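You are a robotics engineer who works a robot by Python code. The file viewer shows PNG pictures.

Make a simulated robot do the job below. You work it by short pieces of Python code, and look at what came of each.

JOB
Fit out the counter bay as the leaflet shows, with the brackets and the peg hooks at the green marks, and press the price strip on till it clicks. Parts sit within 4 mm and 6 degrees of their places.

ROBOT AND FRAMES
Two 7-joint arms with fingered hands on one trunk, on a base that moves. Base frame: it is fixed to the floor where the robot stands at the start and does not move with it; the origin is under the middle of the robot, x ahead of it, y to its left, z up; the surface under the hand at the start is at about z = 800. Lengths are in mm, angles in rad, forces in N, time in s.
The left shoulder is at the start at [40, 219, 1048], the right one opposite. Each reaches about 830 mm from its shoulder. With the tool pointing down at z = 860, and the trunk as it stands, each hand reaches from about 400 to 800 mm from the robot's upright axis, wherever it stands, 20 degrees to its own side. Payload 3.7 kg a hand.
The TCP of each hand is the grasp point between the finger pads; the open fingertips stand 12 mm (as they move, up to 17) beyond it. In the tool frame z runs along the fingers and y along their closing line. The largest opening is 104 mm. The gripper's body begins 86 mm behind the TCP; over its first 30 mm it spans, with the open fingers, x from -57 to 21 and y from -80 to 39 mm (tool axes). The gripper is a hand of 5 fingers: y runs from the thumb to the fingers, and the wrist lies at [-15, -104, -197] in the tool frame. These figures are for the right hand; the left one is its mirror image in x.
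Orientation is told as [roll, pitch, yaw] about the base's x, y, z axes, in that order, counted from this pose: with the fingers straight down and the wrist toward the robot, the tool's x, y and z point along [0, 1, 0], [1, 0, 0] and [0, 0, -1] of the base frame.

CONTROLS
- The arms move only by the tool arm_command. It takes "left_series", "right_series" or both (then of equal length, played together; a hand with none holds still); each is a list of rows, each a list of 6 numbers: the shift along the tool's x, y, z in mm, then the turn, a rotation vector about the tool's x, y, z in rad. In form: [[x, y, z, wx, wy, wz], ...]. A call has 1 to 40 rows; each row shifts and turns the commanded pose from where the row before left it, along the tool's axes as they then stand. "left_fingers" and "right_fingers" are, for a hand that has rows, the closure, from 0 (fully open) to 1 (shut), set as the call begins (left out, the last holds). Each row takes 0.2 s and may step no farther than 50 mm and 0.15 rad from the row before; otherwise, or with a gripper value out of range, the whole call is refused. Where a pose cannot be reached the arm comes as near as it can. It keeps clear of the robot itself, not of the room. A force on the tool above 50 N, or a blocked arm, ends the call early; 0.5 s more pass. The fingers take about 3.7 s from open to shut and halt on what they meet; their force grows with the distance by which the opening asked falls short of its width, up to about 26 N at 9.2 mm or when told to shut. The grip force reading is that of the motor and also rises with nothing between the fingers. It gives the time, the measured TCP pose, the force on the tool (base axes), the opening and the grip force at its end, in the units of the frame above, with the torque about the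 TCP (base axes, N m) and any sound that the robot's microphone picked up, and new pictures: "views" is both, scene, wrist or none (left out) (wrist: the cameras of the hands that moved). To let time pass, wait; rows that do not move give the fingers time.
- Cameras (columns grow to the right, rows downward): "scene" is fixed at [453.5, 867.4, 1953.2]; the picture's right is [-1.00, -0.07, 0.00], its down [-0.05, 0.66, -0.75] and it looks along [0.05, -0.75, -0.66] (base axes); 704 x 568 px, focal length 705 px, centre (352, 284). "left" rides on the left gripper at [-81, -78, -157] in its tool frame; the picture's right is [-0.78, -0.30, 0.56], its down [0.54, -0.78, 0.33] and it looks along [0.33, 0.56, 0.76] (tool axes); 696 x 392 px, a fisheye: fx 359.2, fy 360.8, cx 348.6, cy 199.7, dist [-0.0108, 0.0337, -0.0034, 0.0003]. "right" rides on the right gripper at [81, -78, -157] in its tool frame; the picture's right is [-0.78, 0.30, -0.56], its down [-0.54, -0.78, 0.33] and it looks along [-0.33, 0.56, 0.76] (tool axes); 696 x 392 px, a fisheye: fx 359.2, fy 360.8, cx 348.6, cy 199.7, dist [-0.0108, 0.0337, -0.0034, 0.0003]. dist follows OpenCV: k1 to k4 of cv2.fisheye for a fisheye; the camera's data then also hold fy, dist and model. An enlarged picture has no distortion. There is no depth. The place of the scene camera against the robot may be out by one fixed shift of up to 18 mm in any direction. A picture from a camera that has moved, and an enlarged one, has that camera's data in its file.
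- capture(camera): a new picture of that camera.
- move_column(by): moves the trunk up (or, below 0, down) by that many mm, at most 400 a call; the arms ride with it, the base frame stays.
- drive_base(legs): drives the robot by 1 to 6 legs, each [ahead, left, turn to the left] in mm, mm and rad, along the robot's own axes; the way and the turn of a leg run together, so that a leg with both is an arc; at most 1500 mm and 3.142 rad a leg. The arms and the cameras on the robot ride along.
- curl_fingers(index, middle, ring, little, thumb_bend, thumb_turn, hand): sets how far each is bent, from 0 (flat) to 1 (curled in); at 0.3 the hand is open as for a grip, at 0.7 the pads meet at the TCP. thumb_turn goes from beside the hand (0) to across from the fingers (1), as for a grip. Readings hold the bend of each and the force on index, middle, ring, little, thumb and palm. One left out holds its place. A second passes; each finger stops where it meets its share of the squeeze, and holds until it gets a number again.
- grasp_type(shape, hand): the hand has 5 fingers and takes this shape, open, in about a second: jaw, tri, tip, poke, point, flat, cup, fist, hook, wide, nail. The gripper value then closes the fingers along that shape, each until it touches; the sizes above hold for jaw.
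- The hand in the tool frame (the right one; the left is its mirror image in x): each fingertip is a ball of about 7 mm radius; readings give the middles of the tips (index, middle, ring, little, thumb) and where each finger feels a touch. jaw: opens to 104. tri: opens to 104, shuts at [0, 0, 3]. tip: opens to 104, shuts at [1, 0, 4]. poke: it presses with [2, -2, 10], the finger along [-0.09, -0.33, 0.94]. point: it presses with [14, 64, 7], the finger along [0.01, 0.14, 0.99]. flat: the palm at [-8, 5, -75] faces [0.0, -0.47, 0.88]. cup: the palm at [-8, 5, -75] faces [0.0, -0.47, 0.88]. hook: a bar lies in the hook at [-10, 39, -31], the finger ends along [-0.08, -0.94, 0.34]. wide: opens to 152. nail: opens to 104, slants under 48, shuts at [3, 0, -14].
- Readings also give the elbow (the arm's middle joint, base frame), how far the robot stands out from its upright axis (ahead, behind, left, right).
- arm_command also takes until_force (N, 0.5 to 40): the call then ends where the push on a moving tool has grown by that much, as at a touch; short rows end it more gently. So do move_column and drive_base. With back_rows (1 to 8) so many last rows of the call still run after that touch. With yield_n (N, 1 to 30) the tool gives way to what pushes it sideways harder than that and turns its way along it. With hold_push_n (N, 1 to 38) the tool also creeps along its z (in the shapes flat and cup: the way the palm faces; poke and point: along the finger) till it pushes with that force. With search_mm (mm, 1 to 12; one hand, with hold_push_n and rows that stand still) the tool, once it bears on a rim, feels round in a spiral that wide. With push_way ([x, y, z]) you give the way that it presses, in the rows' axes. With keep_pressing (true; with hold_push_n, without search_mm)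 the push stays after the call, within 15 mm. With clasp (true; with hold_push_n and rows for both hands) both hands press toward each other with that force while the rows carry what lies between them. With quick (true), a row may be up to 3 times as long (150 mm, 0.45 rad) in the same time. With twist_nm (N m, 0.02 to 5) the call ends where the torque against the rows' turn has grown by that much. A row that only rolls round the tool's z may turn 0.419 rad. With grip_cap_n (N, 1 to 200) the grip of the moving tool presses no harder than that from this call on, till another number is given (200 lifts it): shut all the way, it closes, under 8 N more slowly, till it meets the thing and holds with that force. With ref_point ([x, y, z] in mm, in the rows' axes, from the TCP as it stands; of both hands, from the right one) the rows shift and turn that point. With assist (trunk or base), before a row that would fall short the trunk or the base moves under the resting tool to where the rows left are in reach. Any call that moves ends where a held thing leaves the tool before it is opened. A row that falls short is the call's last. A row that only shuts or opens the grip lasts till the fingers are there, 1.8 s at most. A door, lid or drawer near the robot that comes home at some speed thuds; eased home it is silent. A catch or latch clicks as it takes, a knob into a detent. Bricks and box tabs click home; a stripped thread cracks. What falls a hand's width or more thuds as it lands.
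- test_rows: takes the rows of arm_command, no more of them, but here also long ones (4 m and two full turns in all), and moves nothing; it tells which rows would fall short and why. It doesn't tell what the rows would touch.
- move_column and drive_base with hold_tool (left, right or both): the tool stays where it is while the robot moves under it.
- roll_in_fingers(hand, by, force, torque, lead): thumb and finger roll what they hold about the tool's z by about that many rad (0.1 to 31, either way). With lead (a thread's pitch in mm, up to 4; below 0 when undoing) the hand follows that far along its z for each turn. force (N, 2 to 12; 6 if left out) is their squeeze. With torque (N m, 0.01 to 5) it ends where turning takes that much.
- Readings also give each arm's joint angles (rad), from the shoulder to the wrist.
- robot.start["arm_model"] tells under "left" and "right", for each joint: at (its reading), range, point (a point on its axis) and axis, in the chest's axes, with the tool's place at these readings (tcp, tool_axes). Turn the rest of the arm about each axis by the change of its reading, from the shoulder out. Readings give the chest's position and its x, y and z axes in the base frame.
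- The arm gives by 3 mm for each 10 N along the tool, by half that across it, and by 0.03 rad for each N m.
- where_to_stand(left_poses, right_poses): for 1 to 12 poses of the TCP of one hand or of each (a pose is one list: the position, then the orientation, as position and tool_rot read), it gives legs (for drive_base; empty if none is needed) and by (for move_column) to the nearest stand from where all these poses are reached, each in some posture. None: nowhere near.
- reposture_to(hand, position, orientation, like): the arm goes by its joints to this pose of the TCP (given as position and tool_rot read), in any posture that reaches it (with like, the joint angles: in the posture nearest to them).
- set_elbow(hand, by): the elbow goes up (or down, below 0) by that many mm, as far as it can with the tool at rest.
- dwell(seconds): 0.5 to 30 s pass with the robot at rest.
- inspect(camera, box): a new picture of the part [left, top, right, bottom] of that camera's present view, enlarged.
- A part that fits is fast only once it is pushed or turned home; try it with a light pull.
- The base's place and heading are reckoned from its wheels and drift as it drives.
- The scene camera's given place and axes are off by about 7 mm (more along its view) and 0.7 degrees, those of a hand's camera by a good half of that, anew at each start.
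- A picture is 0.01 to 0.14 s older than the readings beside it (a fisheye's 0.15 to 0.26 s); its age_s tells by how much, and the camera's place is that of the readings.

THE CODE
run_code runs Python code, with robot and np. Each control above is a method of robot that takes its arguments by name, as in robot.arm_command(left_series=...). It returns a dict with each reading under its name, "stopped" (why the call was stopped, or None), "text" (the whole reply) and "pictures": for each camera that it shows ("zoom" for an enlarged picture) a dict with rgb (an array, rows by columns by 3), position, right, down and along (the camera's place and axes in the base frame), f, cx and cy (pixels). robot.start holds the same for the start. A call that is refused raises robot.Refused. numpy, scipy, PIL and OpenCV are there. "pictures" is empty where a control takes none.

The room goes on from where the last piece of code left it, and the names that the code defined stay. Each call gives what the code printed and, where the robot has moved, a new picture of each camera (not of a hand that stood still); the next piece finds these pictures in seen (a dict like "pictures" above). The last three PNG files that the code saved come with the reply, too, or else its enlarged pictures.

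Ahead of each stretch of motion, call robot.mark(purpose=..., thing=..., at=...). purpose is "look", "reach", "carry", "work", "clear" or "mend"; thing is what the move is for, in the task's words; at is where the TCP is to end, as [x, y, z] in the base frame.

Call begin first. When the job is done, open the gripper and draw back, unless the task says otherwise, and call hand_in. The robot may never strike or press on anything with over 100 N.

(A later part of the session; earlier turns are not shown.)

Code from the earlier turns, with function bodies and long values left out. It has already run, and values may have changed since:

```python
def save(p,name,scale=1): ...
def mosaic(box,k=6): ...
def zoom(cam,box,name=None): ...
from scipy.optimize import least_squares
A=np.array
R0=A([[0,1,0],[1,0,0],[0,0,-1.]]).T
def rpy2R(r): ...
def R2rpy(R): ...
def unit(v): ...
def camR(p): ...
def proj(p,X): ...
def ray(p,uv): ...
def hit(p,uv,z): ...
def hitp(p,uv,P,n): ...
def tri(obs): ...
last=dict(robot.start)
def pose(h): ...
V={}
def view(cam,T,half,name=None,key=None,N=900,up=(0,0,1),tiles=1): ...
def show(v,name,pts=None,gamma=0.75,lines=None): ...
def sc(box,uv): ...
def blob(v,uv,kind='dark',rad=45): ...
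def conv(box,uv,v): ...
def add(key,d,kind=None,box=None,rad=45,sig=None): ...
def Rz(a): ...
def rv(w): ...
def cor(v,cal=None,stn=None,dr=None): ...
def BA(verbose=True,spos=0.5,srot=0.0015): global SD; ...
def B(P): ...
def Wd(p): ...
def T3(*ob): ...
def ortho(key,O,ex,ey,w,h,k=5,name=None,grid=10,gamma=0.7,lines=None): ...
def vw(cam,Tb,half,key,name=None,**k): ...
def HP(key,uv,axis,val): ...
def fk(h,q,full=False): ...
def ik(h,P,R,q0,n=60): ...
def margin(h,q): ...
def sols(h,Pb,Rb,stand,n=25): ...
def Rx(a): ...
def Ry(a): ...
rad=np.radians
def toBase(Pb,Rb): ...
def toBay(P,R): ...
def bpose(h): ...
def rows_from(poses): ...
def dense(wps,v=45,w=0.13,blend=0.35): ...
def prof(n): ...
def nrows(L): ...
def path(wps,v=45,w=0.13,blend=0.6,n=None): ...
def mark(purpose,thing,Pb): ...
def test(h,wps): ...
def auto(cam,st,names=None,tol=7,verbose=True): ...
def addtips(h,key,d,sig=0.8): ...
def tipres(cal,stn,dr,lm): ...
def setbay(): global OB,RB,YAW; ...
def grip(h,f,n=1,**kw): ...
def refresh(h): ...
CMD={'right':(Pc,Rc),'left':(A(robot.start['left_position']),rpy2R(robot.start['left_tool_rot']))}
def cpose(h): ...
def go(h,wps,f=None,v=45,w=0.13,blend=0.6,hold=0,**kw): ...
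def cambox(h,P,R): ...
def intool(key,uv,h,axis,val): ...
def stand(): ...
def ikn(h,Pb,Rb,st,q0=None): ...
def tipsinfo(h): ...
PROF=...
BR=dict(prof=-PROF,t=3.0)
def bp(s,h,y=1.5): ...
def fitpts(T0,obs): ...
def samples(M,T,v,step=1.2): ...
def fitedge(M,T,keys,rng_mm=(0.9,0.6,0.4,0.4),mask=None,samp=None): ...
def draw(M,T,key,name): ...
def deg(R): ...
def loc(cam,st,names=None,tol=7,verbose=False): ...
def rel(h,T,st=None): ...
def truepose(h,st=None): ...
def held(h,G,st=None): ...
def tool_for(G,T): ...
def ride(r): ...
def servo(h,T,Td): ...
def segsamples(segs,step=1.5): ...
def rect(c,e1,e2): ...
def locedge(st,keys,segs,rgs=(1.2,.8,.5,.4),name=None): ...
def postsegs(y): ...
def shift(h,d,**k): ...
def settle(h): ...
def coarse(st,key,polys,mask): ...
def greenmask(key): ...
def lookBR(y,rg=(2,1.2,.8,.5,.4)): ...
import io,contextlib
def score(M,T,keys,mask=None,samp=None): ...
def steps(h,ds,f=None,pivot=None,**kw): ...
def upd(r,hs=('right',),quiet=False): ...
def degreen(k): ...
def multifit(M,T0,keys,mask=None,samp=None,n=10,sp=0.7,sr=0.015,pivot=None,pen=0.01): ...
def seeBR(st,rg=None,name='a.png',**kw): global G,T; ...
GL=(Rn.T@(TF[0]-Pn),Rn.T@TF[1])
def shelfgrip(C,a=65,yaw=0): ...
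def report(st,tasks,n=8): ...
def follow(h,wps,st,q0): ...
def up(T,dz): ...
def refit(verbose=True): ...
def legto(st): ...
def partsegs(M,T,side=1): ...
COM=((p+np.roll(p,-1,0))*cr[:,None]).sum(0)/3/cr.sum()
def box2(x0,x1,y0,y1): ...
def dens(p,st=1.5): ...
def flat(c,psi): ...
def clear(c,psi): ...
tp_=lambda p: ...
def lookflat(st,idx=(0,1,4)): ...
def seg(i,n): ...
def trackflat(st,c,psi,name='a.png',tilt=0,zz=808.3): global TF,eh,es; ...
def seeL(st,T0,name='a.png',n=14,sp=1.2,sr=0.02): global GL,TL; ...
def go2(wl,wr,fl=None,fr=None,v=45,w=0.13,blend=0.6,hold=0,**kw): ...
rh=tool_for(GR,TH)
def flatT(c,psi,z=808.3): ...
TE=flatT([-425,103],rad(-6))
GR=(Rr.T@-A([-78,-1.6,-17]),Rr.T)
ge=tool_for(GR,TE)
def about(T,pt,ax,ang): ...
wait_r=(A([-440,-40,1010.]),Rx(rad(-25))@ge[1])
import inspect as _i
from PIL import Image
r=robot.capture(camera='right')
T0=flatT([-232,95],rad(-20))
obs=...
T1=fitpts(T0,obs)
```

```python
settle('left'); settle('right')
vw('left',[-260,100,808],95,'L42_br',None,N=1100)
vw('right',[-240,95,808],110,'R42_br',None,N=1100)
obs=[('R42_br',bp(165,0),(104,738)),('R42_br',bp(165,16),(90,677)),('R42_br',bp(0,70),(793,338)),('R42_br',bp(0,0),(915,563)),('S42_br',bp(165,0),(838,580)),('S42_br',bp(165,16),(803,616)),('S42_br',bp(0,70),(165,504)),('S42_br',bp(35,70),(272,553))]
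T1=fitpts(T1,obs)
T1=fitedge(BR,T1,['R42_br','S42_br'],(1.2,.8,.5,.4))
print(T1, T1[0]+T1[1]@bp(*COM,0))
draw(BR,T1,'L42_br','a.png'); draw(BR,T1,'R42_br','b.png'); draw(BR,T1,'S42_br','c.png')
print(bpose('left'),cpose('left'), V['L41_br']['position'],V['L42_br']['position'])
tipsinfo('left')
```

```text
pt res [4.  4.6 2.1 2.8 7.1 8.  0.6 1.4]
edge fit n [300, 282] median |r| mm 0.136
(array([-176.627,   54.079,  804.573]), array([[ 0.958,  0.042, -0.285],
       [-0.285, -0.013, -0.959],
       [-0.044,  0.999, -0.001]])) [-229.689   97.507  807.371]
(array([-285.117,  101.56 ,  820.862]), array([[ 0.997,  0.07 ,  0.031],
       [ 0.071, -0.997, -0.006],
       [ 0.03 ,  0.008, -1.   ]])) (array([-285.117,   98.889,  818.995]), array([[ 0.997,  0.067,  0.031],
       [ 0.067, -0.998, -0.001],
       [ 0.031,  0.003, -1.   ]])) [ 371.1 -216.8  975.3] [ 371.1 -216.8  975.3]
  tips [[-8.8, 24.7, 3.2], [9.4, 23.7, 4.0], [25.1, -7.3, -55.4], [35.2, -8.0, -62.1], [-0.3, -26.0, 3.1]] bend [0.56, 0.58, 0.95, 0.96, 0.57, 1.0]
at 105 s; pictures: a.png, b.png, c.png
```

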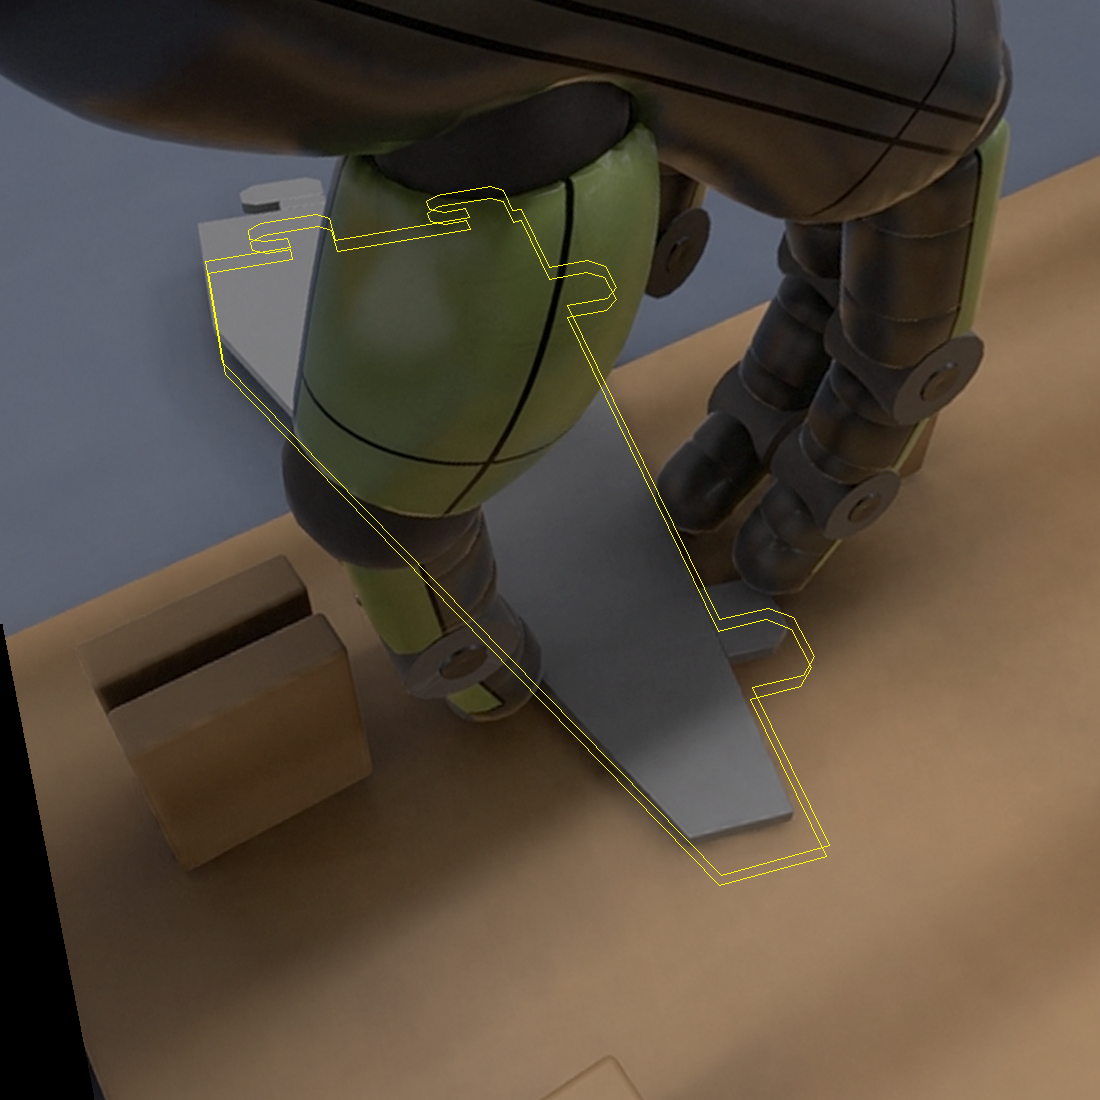

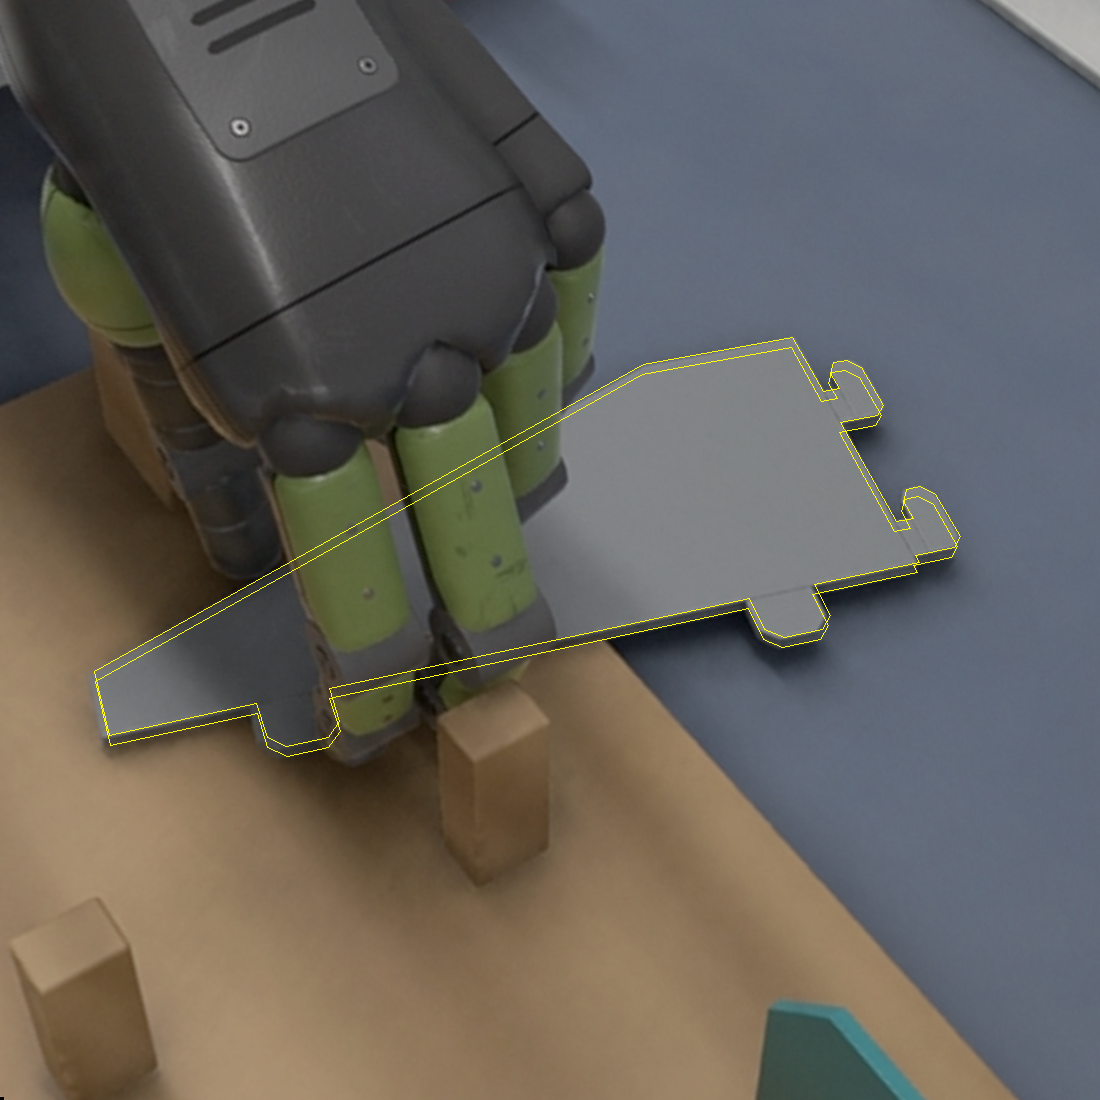

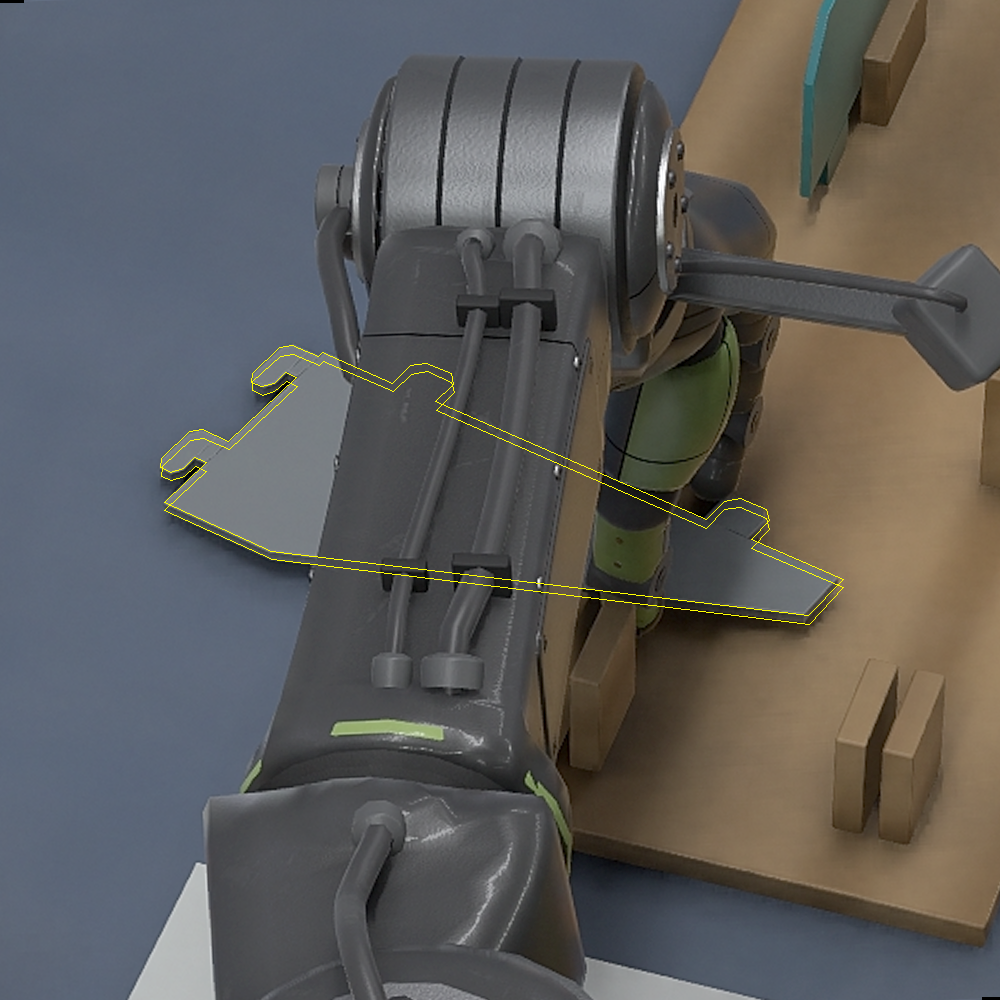

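```python
TFB=T1
def heelpose(T,tips,hi=33,back=0,dz=2.3,zt=None):
    # index in the notch, middle behind the lower hook, thumb on top of the plate
    ps=np.arctan2(T[1][1,0],T[1][0,0]); es_=-A([np.cos(ps),np.sin(ps),0]); eh_=A([-np.sin(ps),np.cos(ps),0]); ez=A([0,0,1.])
    i,m,t=[A(x,float) for x in tips]
    def res(x):
        R=rv(x[3:])@Rz(ps-0.6)@R0; P=x[:3]; a,b,c=P+R@i,P+R@m,P+R@t
        return [a@es_+6.3+back,a@eh_-hi,b@es_+17.3+back,a[2]-b[2],c[2]-a[2]-dz,c[2]]
    x=least_squares(res,np.zeros(6)).x; R=rv(x[3:])@Rz(ps-0.6)@R0; c=x[:3]+R@t
    z=(T[0]+T[1]@bp(c@es_,c@eh_))[2] if zt is None else zt
    print('thumb at s,h',round(c@es_,1),round(c@eh_,1),'plate top',round(z,1))
    return A([T[0][0],T[0][1],z+7.5])+x[:3],R
tp=[(-8.8,12.3,3.5),(9.4,11.5,4),(-0.3,-13.5,3.1)]
hp0=heelpose(TFB,tp,back=4); print(hp0)
TE=flatT([-425.5,105],rad(-13)); hpE=heelpose(TE,tp); print(TE[0],hpE)
ge=tool_for(GR,TE); print(ge)
P,R=cpose('left')
test('left',[(P+[3,4,25],R),up(hp0,30),hp0,hpE])
pre=(ge[0]-ge[1][:,2]*70,ge[1])
test('right',[up(pre,60),pre,ge])
print(clear([-425.5,105],rad(-13)),clear([-300,105],rad(-13)),clear([-390,105],rad(-13)))
print(cambox('left',*hpE).min(0),cambox('left',*hpE).max(0),cambox('right',*ge).min(0),cambox('right',*ge).max(0))
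print(ikn('right',*ge,stand()))
```

```text
thumb at s,h 4.1 55.9 plate top 806.3
(array([-156.799,   97.617,  816.001]), array([[ 0.832,  0.555, -0.016],
       [ 0.555, -0.829,  0.068],
       [ 0.025, -0.066, -0.998]]))
thumb at s,h 8.1 55.9 plate top 809.8
[-369.782   64.938  808.3  ] (array([-356.594,  110.523,  819.514]), array([[ 0.796,  0.605, -0.02 ],
       [ 0.605, -0.793,  0.067],
       [ 0.025, -0.066, -0.998]]))
(array([-441.959,   99.049,  806.7  ]), array([[ 0.899,  0.   ,  0.438],
       [-0.438, -0.   ,  0.899],
       [ 0.   , -1.   ,  0.   ]]))
every row is in reach
left fingertips at the last pose, as now bent (base frame): [[370.0, -310.0, 814.0], [387.0, -302.0, 814.0], [391.0, -273.0, 875.0], [401.0, -269.0, 882.0], [362.0, -259.0, 817.0]]
every row is in reach
right fingertips at the last pose, as now bent (base frame): [[297.0, -273.0, 785.0], [285.0, -261.0, 784.0], [232.0, -292.0, 815.0], [220.0, -289.0, 816.0], [290.0, -268.0, 833.0]]
([67.7, 14.9, 59.5, 9.8], [64.2, 61.7, 49.5, 48.7]) ([10.4, 32.1, 9.8, 22.1], [26.7, 19.8, 8.7, 3.3]) ([34.4, 9.6, 28.4, 7.1], [33.3, 28.0, 15.2, 13.2])
[-498.693   95.811  964.902] [-457.054  133.928 1011.583] [-459.589 -111.428  874.391] [-422.852  -67.097  921.097]
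(array([ 1.717,  1.917, -2.362,  2.445,  1.87 , -0.496,  2.051]), np.float64(0.00012670492432082908))
at 105 s; pictures: scene
```

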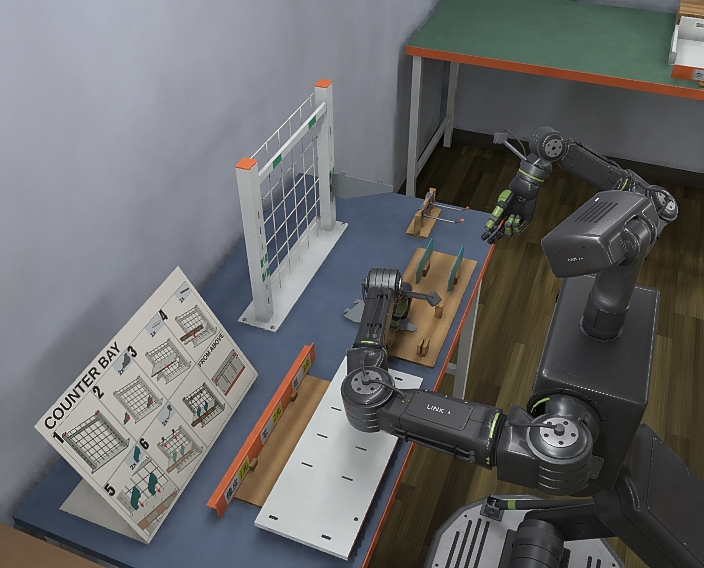

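```python
mark('mend','fallen bracket',hp0[0])
steps('left',[[0,3,6],[1,1,12],[6,1,12]])
go('left',[up(hp0,32),up(hp0,12)],f=0.9,v=35)
settle('left'); tipsinfo('left')
def seeflat(n,T0,cams=('right','scene'),half=110,**kw):
    ks=[]
    for c in ('left','right','scene'):
        k=c[0].upper()+str(n)+'_br'; vw(c,T0[0]+T0[1]@bp(70 if c!='left' else 30,30),half if c!='left' else 70,k,None,N=1100); ks.append(k)
    use=[k for k,c in zip(ks,('left','right','scene')) if c in cams]
    T=multifit(BR,T0,use,pivot=T0[0]+T0[1]@bp(*COM),pen=0.003,**kw)
    print('origin',T[0].round(1),'CoM',(T[0]+T[1]@bp(*COM,0)).round(1),'psi',np.degrees(np.arctan2(T[1][1,0],T[1][0,0])).round(1),'N',T[1][:,1])
    for k,nm in zip(ks,'abc'): draw(BR,T,k,nm+'.png')
    return T
TFB=seeflat(43,TFB,sp=1.2,sr=0.02,n=12)
```

```text
t 105.9 stopped:  
  left P [-280.   107.6  849.4] F [-0.2  0.8 -0.5] T [-0.01 -0.03 -0.02] w 35.7 g 0.1 ff [0.0, 0.0, 0.0, 0.0, 0.0, 0.1]
  rest [-277.4  107.4  849.1] cmd [-278.1  103.9  849. ]
t 107.5 stopped:  
  left P [-159.3  104.   831.5] F [-0.3  0.6  0.2] T [-0.02 -0.02 -0.01] w 9.5 g 0.0 ff [0.0, 0.0, 0.0, 0.1, 0.0, 0.1]
  rows 6 rest [-158.8  105.3  830.3] err [-2.   7.7  2.3] [-4. -3.  1.]
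  tips [[-9.5, 12.5, 3.9], [8.9, 12.1, 3.7], [24.3, -7.0, -55.9], [36.2, -7.9, -62.5], [0.8, -13.4, 2.7]] bend [0.65, 0.66, 0.95, 0.96, 0.67, 1.0]
Traceback (most recent call last):
  File "code83", line 14, in <module>
    TFB=seeflat(43,TFB,sp=1.2,sr=0.02,n=12)
TypeError: seeflat() got multiple values for argument 'n'
at 107 s; pictures: scene, left
```

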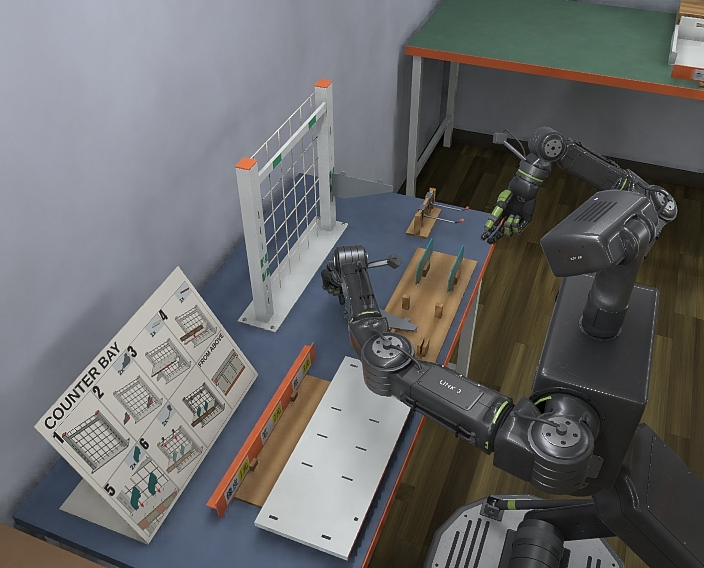

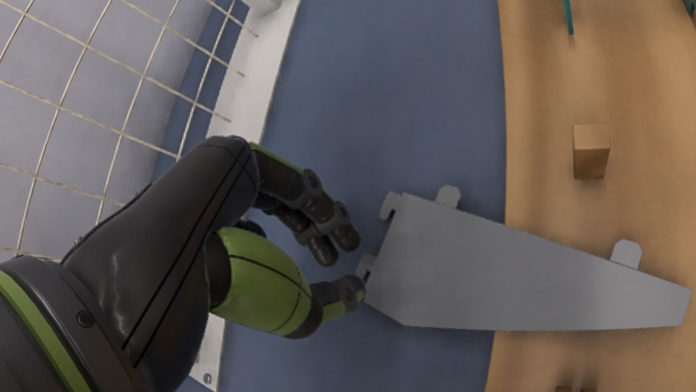

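```python
CMD['left']=pose('left')
def seeflat(no,T0,cams=('right','scene'),half=110,lmask=None,**kw):
    global TL,GL
    ks=[]
    for c in ('left','right','scene'):
        k=c[0].upper()+str(no)+'_br'; vw(c,T0[0]+T0[1]@bp(70 if c!='left' else 50,30),half if c!='left' else 100,k,None,N=1100); ks.append(k)
    use=[k for k,c in zip(ks,('left','right','scene')) if c in cams]
    T=multifit(BR,T0,use,pivot=T0[0]+T0[1]@bp(*COM),pen=0.002,**kw)
    print('origin',T[0].round(1),'CoM',(T[0]+T[1]@bp(*COM,0)).round(1),'psi',np.degrees(np.arctan2(T[1][1,0],T[1][0,0])).round(1),'N',T[1][:,1])
    # left camera: coarse search in x,y,yaw
    c=T[0]+T[1]@bp(*COM); cand=[]
    for dx in np.arange(-9,9.1,1):
        for dy in np.arange(-6,6.1,1):
            Ti=(T[0]+[dx,dy,0],T[1]); cand.append((score(BR,Ti,ks[:1],lmask),dx,dy))
    cand.sort(reverse=True); best=None
    for s,dx,dy in cand[:4]:
        with contextlib.redirect_stdout(io.StringIO()): Ti=multifit(BR,(T[0]+[dx,dy,0],T[1]),ks[:1],lmask,n=5,pivot=c,pen=0.002)
        s=score(BR,Ti,ks[:1],lmask)
        if best is None or s>best[0]: best=(s,Ti)
    TL=best[1]; GL=rel('left',TL)
    print('left: score %.2f'%best[0],'origin',TL[0].round(1),'CoM',(TL[0]+TL[1]@bp(*COM,0)).round(1),'psi',np.degrees(np.arctan2(TL[1][1,0],TL[1][0,0])).round(1),'N',TL[1][:,1])
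    print('tips (s,h,N)',[((GL[1].T@(A(last['left_fingertips'][i])-GL[0]))[[0,2,1]]*[-1,-1,1]).round(1) for i in(0,1,4)])
    draw(BR,TL,ks[0],'a.png'); draw(BR,T,ks[1],'b.png'); draw(BR,T,ks[2],'c.png')
    return T
TFB=seeflat(43,TFB,sp=1.2,sr=0.02,n=12)
```

```text
score 1.144
origin [-177.5   54.2  803.3] CoM [-229.6   98.6  808. ] psi -17.7 N [ 0.089 -0.001  0.996]
left: score 0.65 origin [-175.9   55.9  800.9] CoM [-228.   100.3  804.9] psi -17.7 N [0.08  0.004 0.997]
tips (s,h,N) [array([-3.1, 36.6, 25.8]), array([-14.1,  51.2,  27.8]), array([10.9, 60.6, 28.5])]
at 107 s; pictures: a.png, b.png, c.png
```

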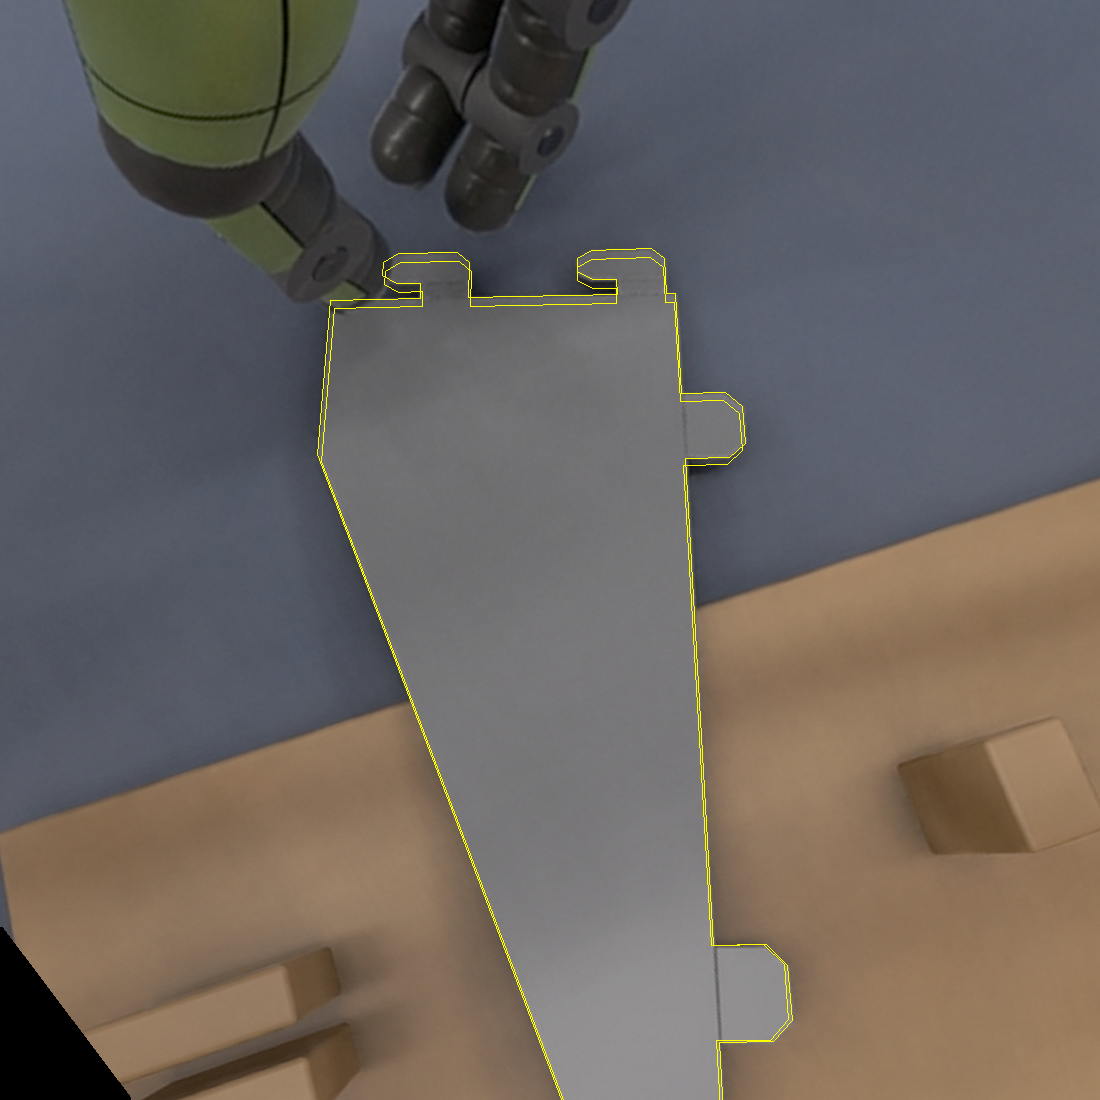

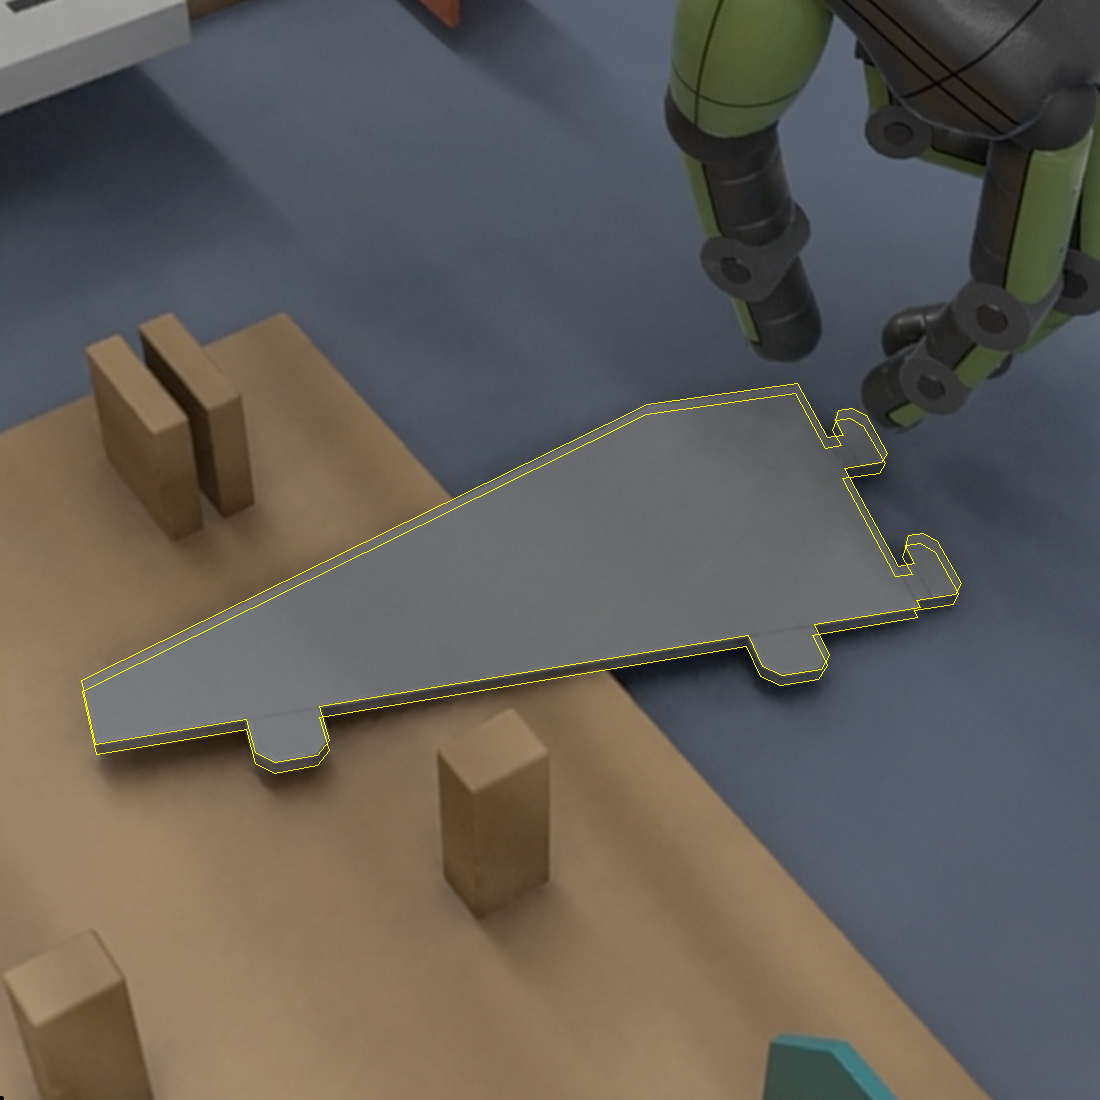

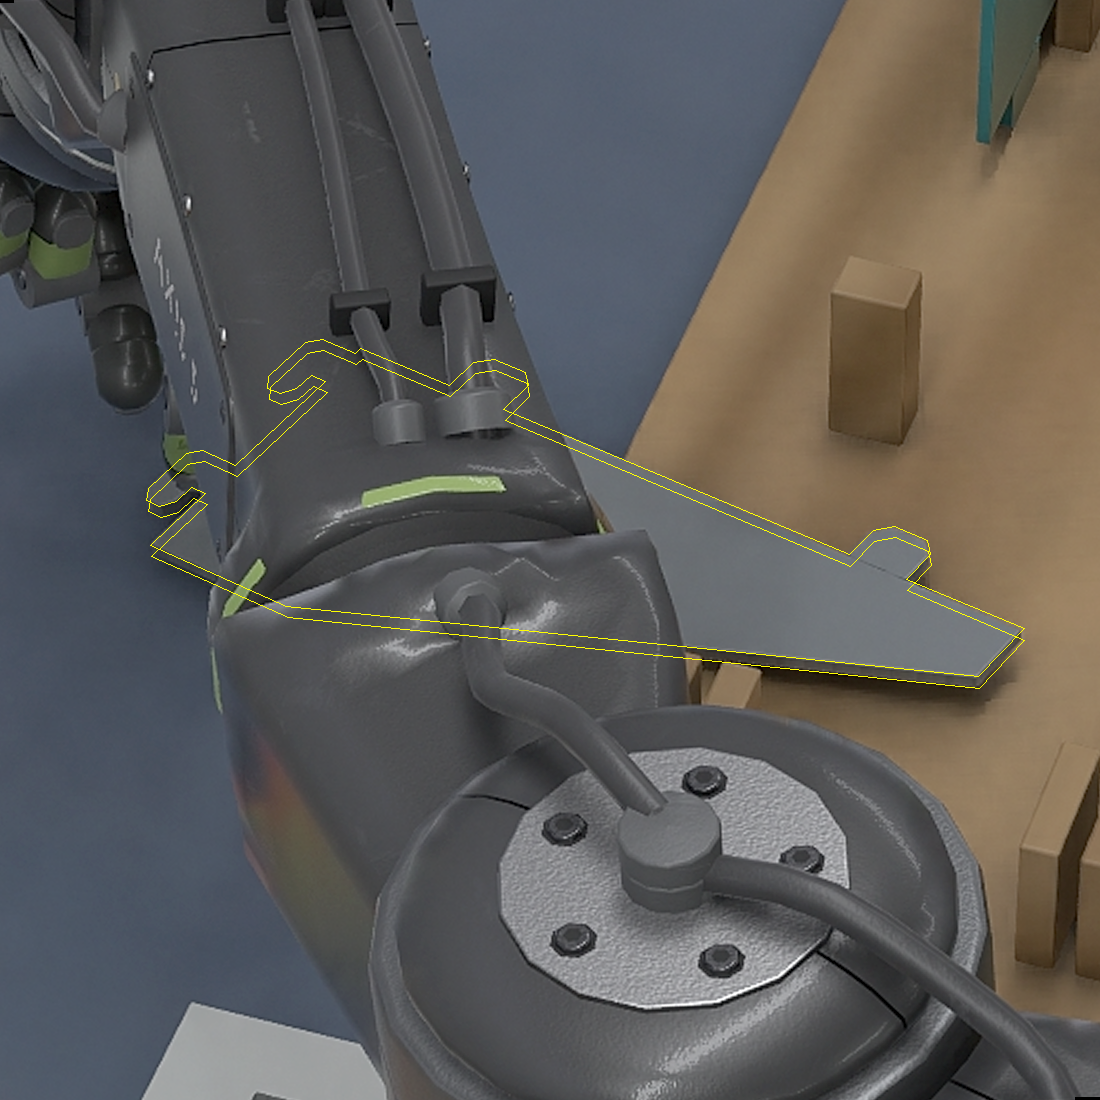

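```python
mark('mend','fallen bracket',[-155,100,812])
steps('left',[[3,-3.6,-6],[1.1,-1.5,-6],[0,0,-3],[0,0,-2],[0,0,-1.5],[0,0,-1.5]],until_force=2)
print(last.get('left_touch'))
settle('left')
TFB=seeflat(44,TFB,cams=('right',),n=4)
```

```text
t 109.2 stopped: stopped in row 5 (left hand): the force on the tool changed by as much as was asked; the commanded pose now li {'left_touch': [None, None, None, None, [-3.0, -16.7, 12.3]]}
  left P [-153.4   94.6  814. ] F [ 0.6  0.2 -0.9] T [-0.01  0.02  0.01] w 9.9 g 0.0 ff [0.1, 0.0, 0.0, 0.1, 0.3, 0.1]
  rest [-153.5   95.9  815.1] cmd [-154.7  100.2  815.1]
[None, None, None, None, [-3.0, -16.7, 12.3]]
score 0.667
origin [-177.1   54.1  802.2] CoM [-229.    98.7  806.6] psi -17.9 N [ 0.085 -0.001  0.996]
left: score 0.60 origin [-176.3   52.7  802.9] CoM [-228.3   97.3  806.8] psi -17.8 N [0.08  0.006 0.997]
tips (s,h,N) [array([-11.7,  32.8,   9.2]), array([-22.1,  46.9,  10.2]), array([ 2.3, 56.8, 11.9])]
at 109 s; pictures: scene, left, a.png, b.png, c.png
```

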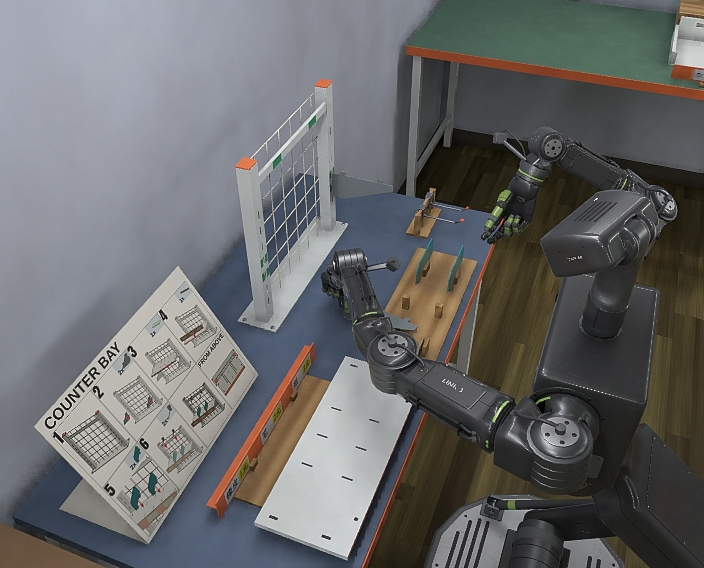

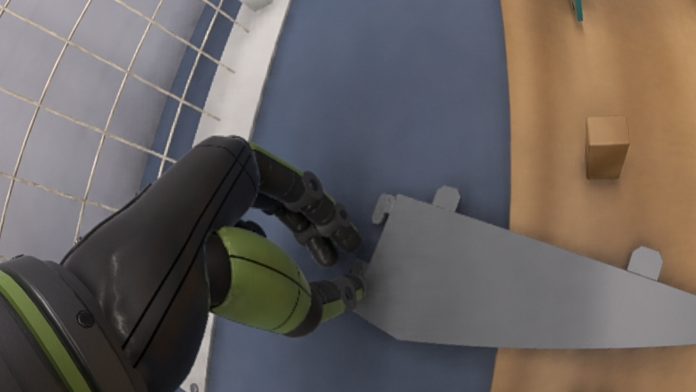

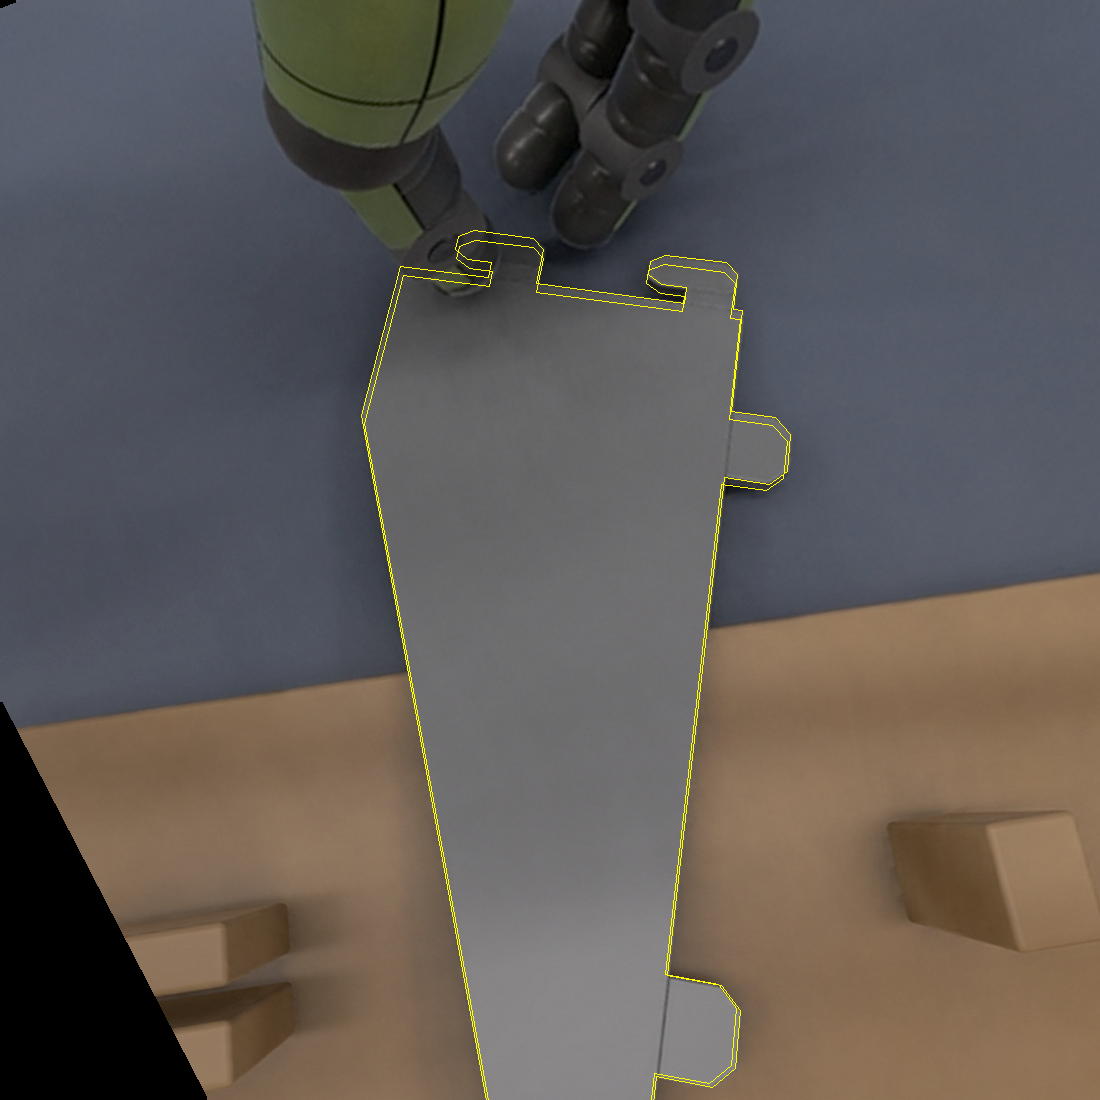

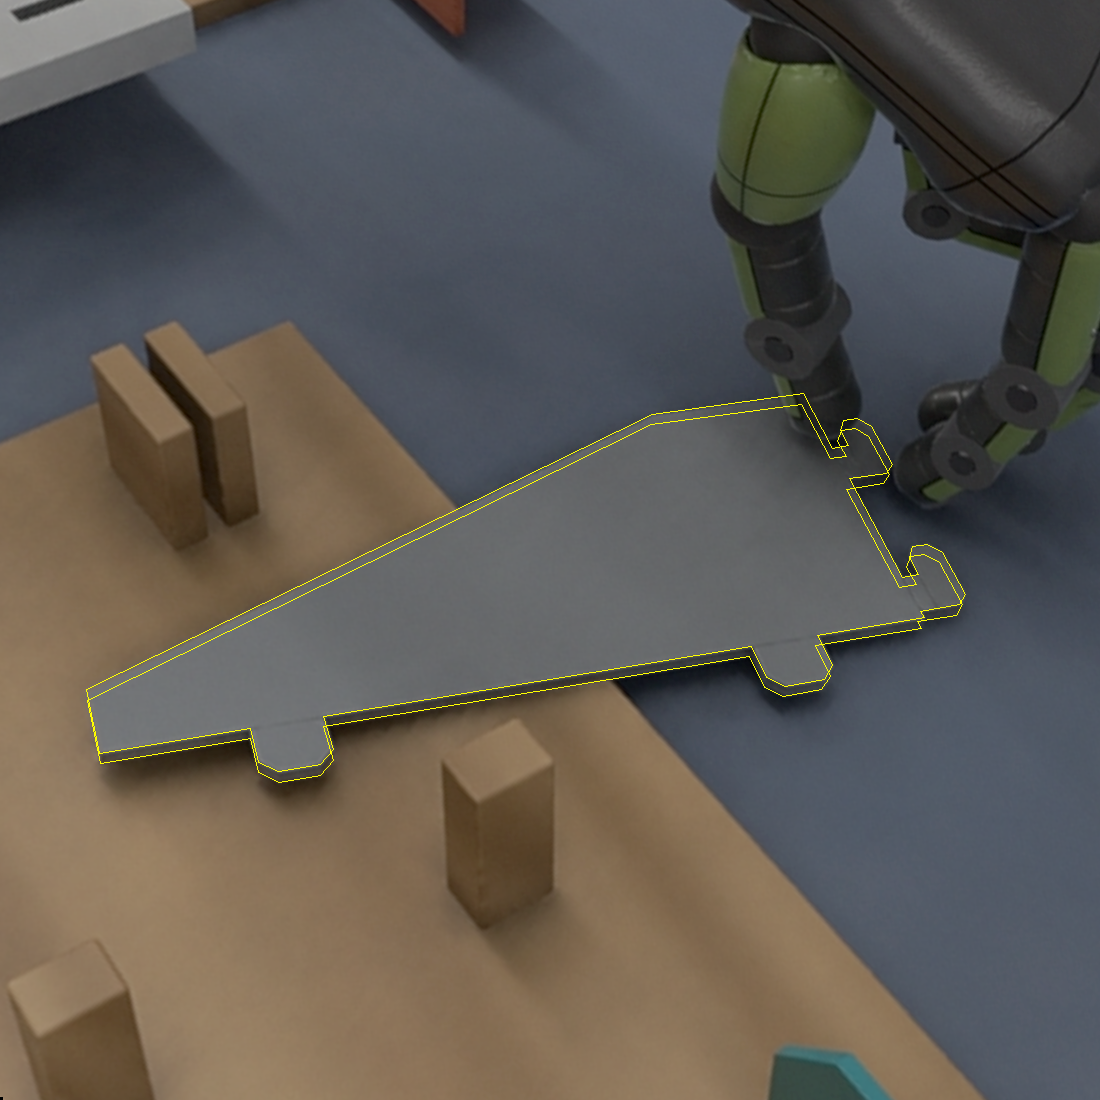

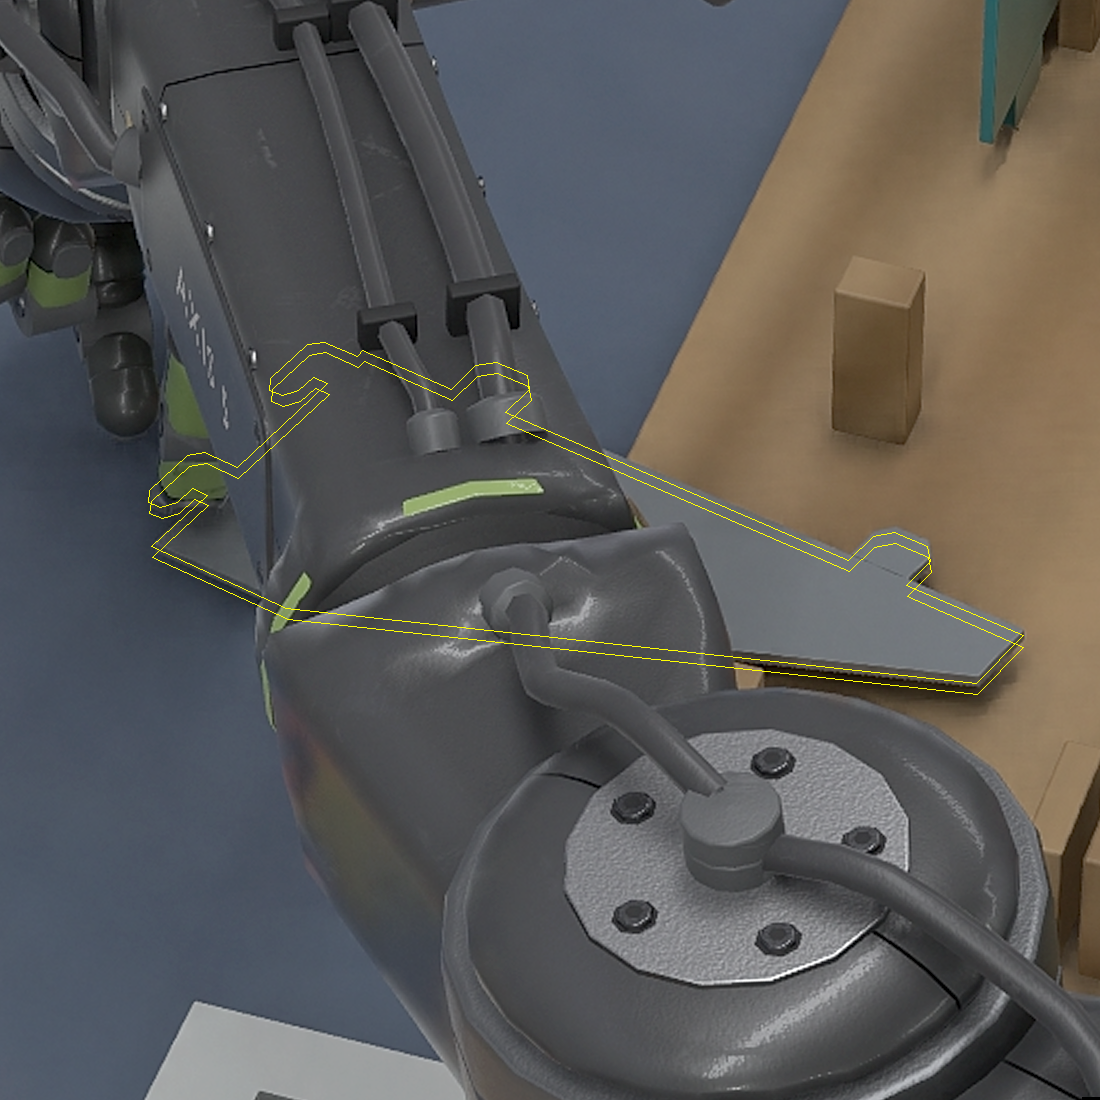

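```python
P,R=cpose('left'); pv=P+R@A([-3,-16.7,12.3]); ax=R[:,0]
# check sign: fingers must go down
print((rv(ax*rad(5))@(P+R@A([0,12,4])-pv)-(P+R@A([0,12,4])-pv)))
mark('mend','fallen bracket',P+[-65,12,6])
t5=list(ax*2.5)
steps('left',[[-1,0.6,0]+t5,[-3,1.4,0]+t5,[-6,2,0],[-8,2,0],[-8,1.7,0.3],[-9,1.5,1.2],[-9,1.2,1.6,0,0,1],[-9,1,1.6,0,0,1],[-8,0.6,1.3,0,0,1],[-4,0,0]],pivot=pv,until_force=7)
print(last.get('left_touch'))
settle('left')
TFB=seeflat(45,flatT([-289,107],rad(-15)),cams=('right',),n=24,sp=2.5,sr=0.03)
```

```text
[ 0.309 -0.346 -2.565]
t 112.6 stopped:  {'left_touch': [[-11.9, 10.8, 11.7], [3.2, 9.4, 11.4], None, None, None]}
  left P [-217.5  107.2  820.1] F [-0.  -0.2  1.3] T [ 0.02 -0.03 -0.01] w 11.9 g 0.1 ff [0.5, 1.9, 0.0, 0.0, 0.0, 0.0]
  rest [-216.9  106.4  820.5] cmd [-218.5  112.1  819.5]
[[-11.9, 10.8, 11.7], [3.2, 9.4, 11.4], None, None, None]
score 0.391
origin [-230.6   72.   795.2] CoM [-283.7  115.4  793.3] psi -16.6 N [-0.033  0.004  0.999]
left: score 0.61 origin [-226.9   63.6  806.1] CoM [-281.7  104.9  809. ] psi -14.2 N [0.057 0.007 0.998]
tips (s,h,N) [array([-1.6, 30.3,  7.1]), array([-12.5,  44.2,   8. ]), array([11.7, 53.9, 12.3])]
at 113 s; pictures: scene, left, a.png, b.png, c.png
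```

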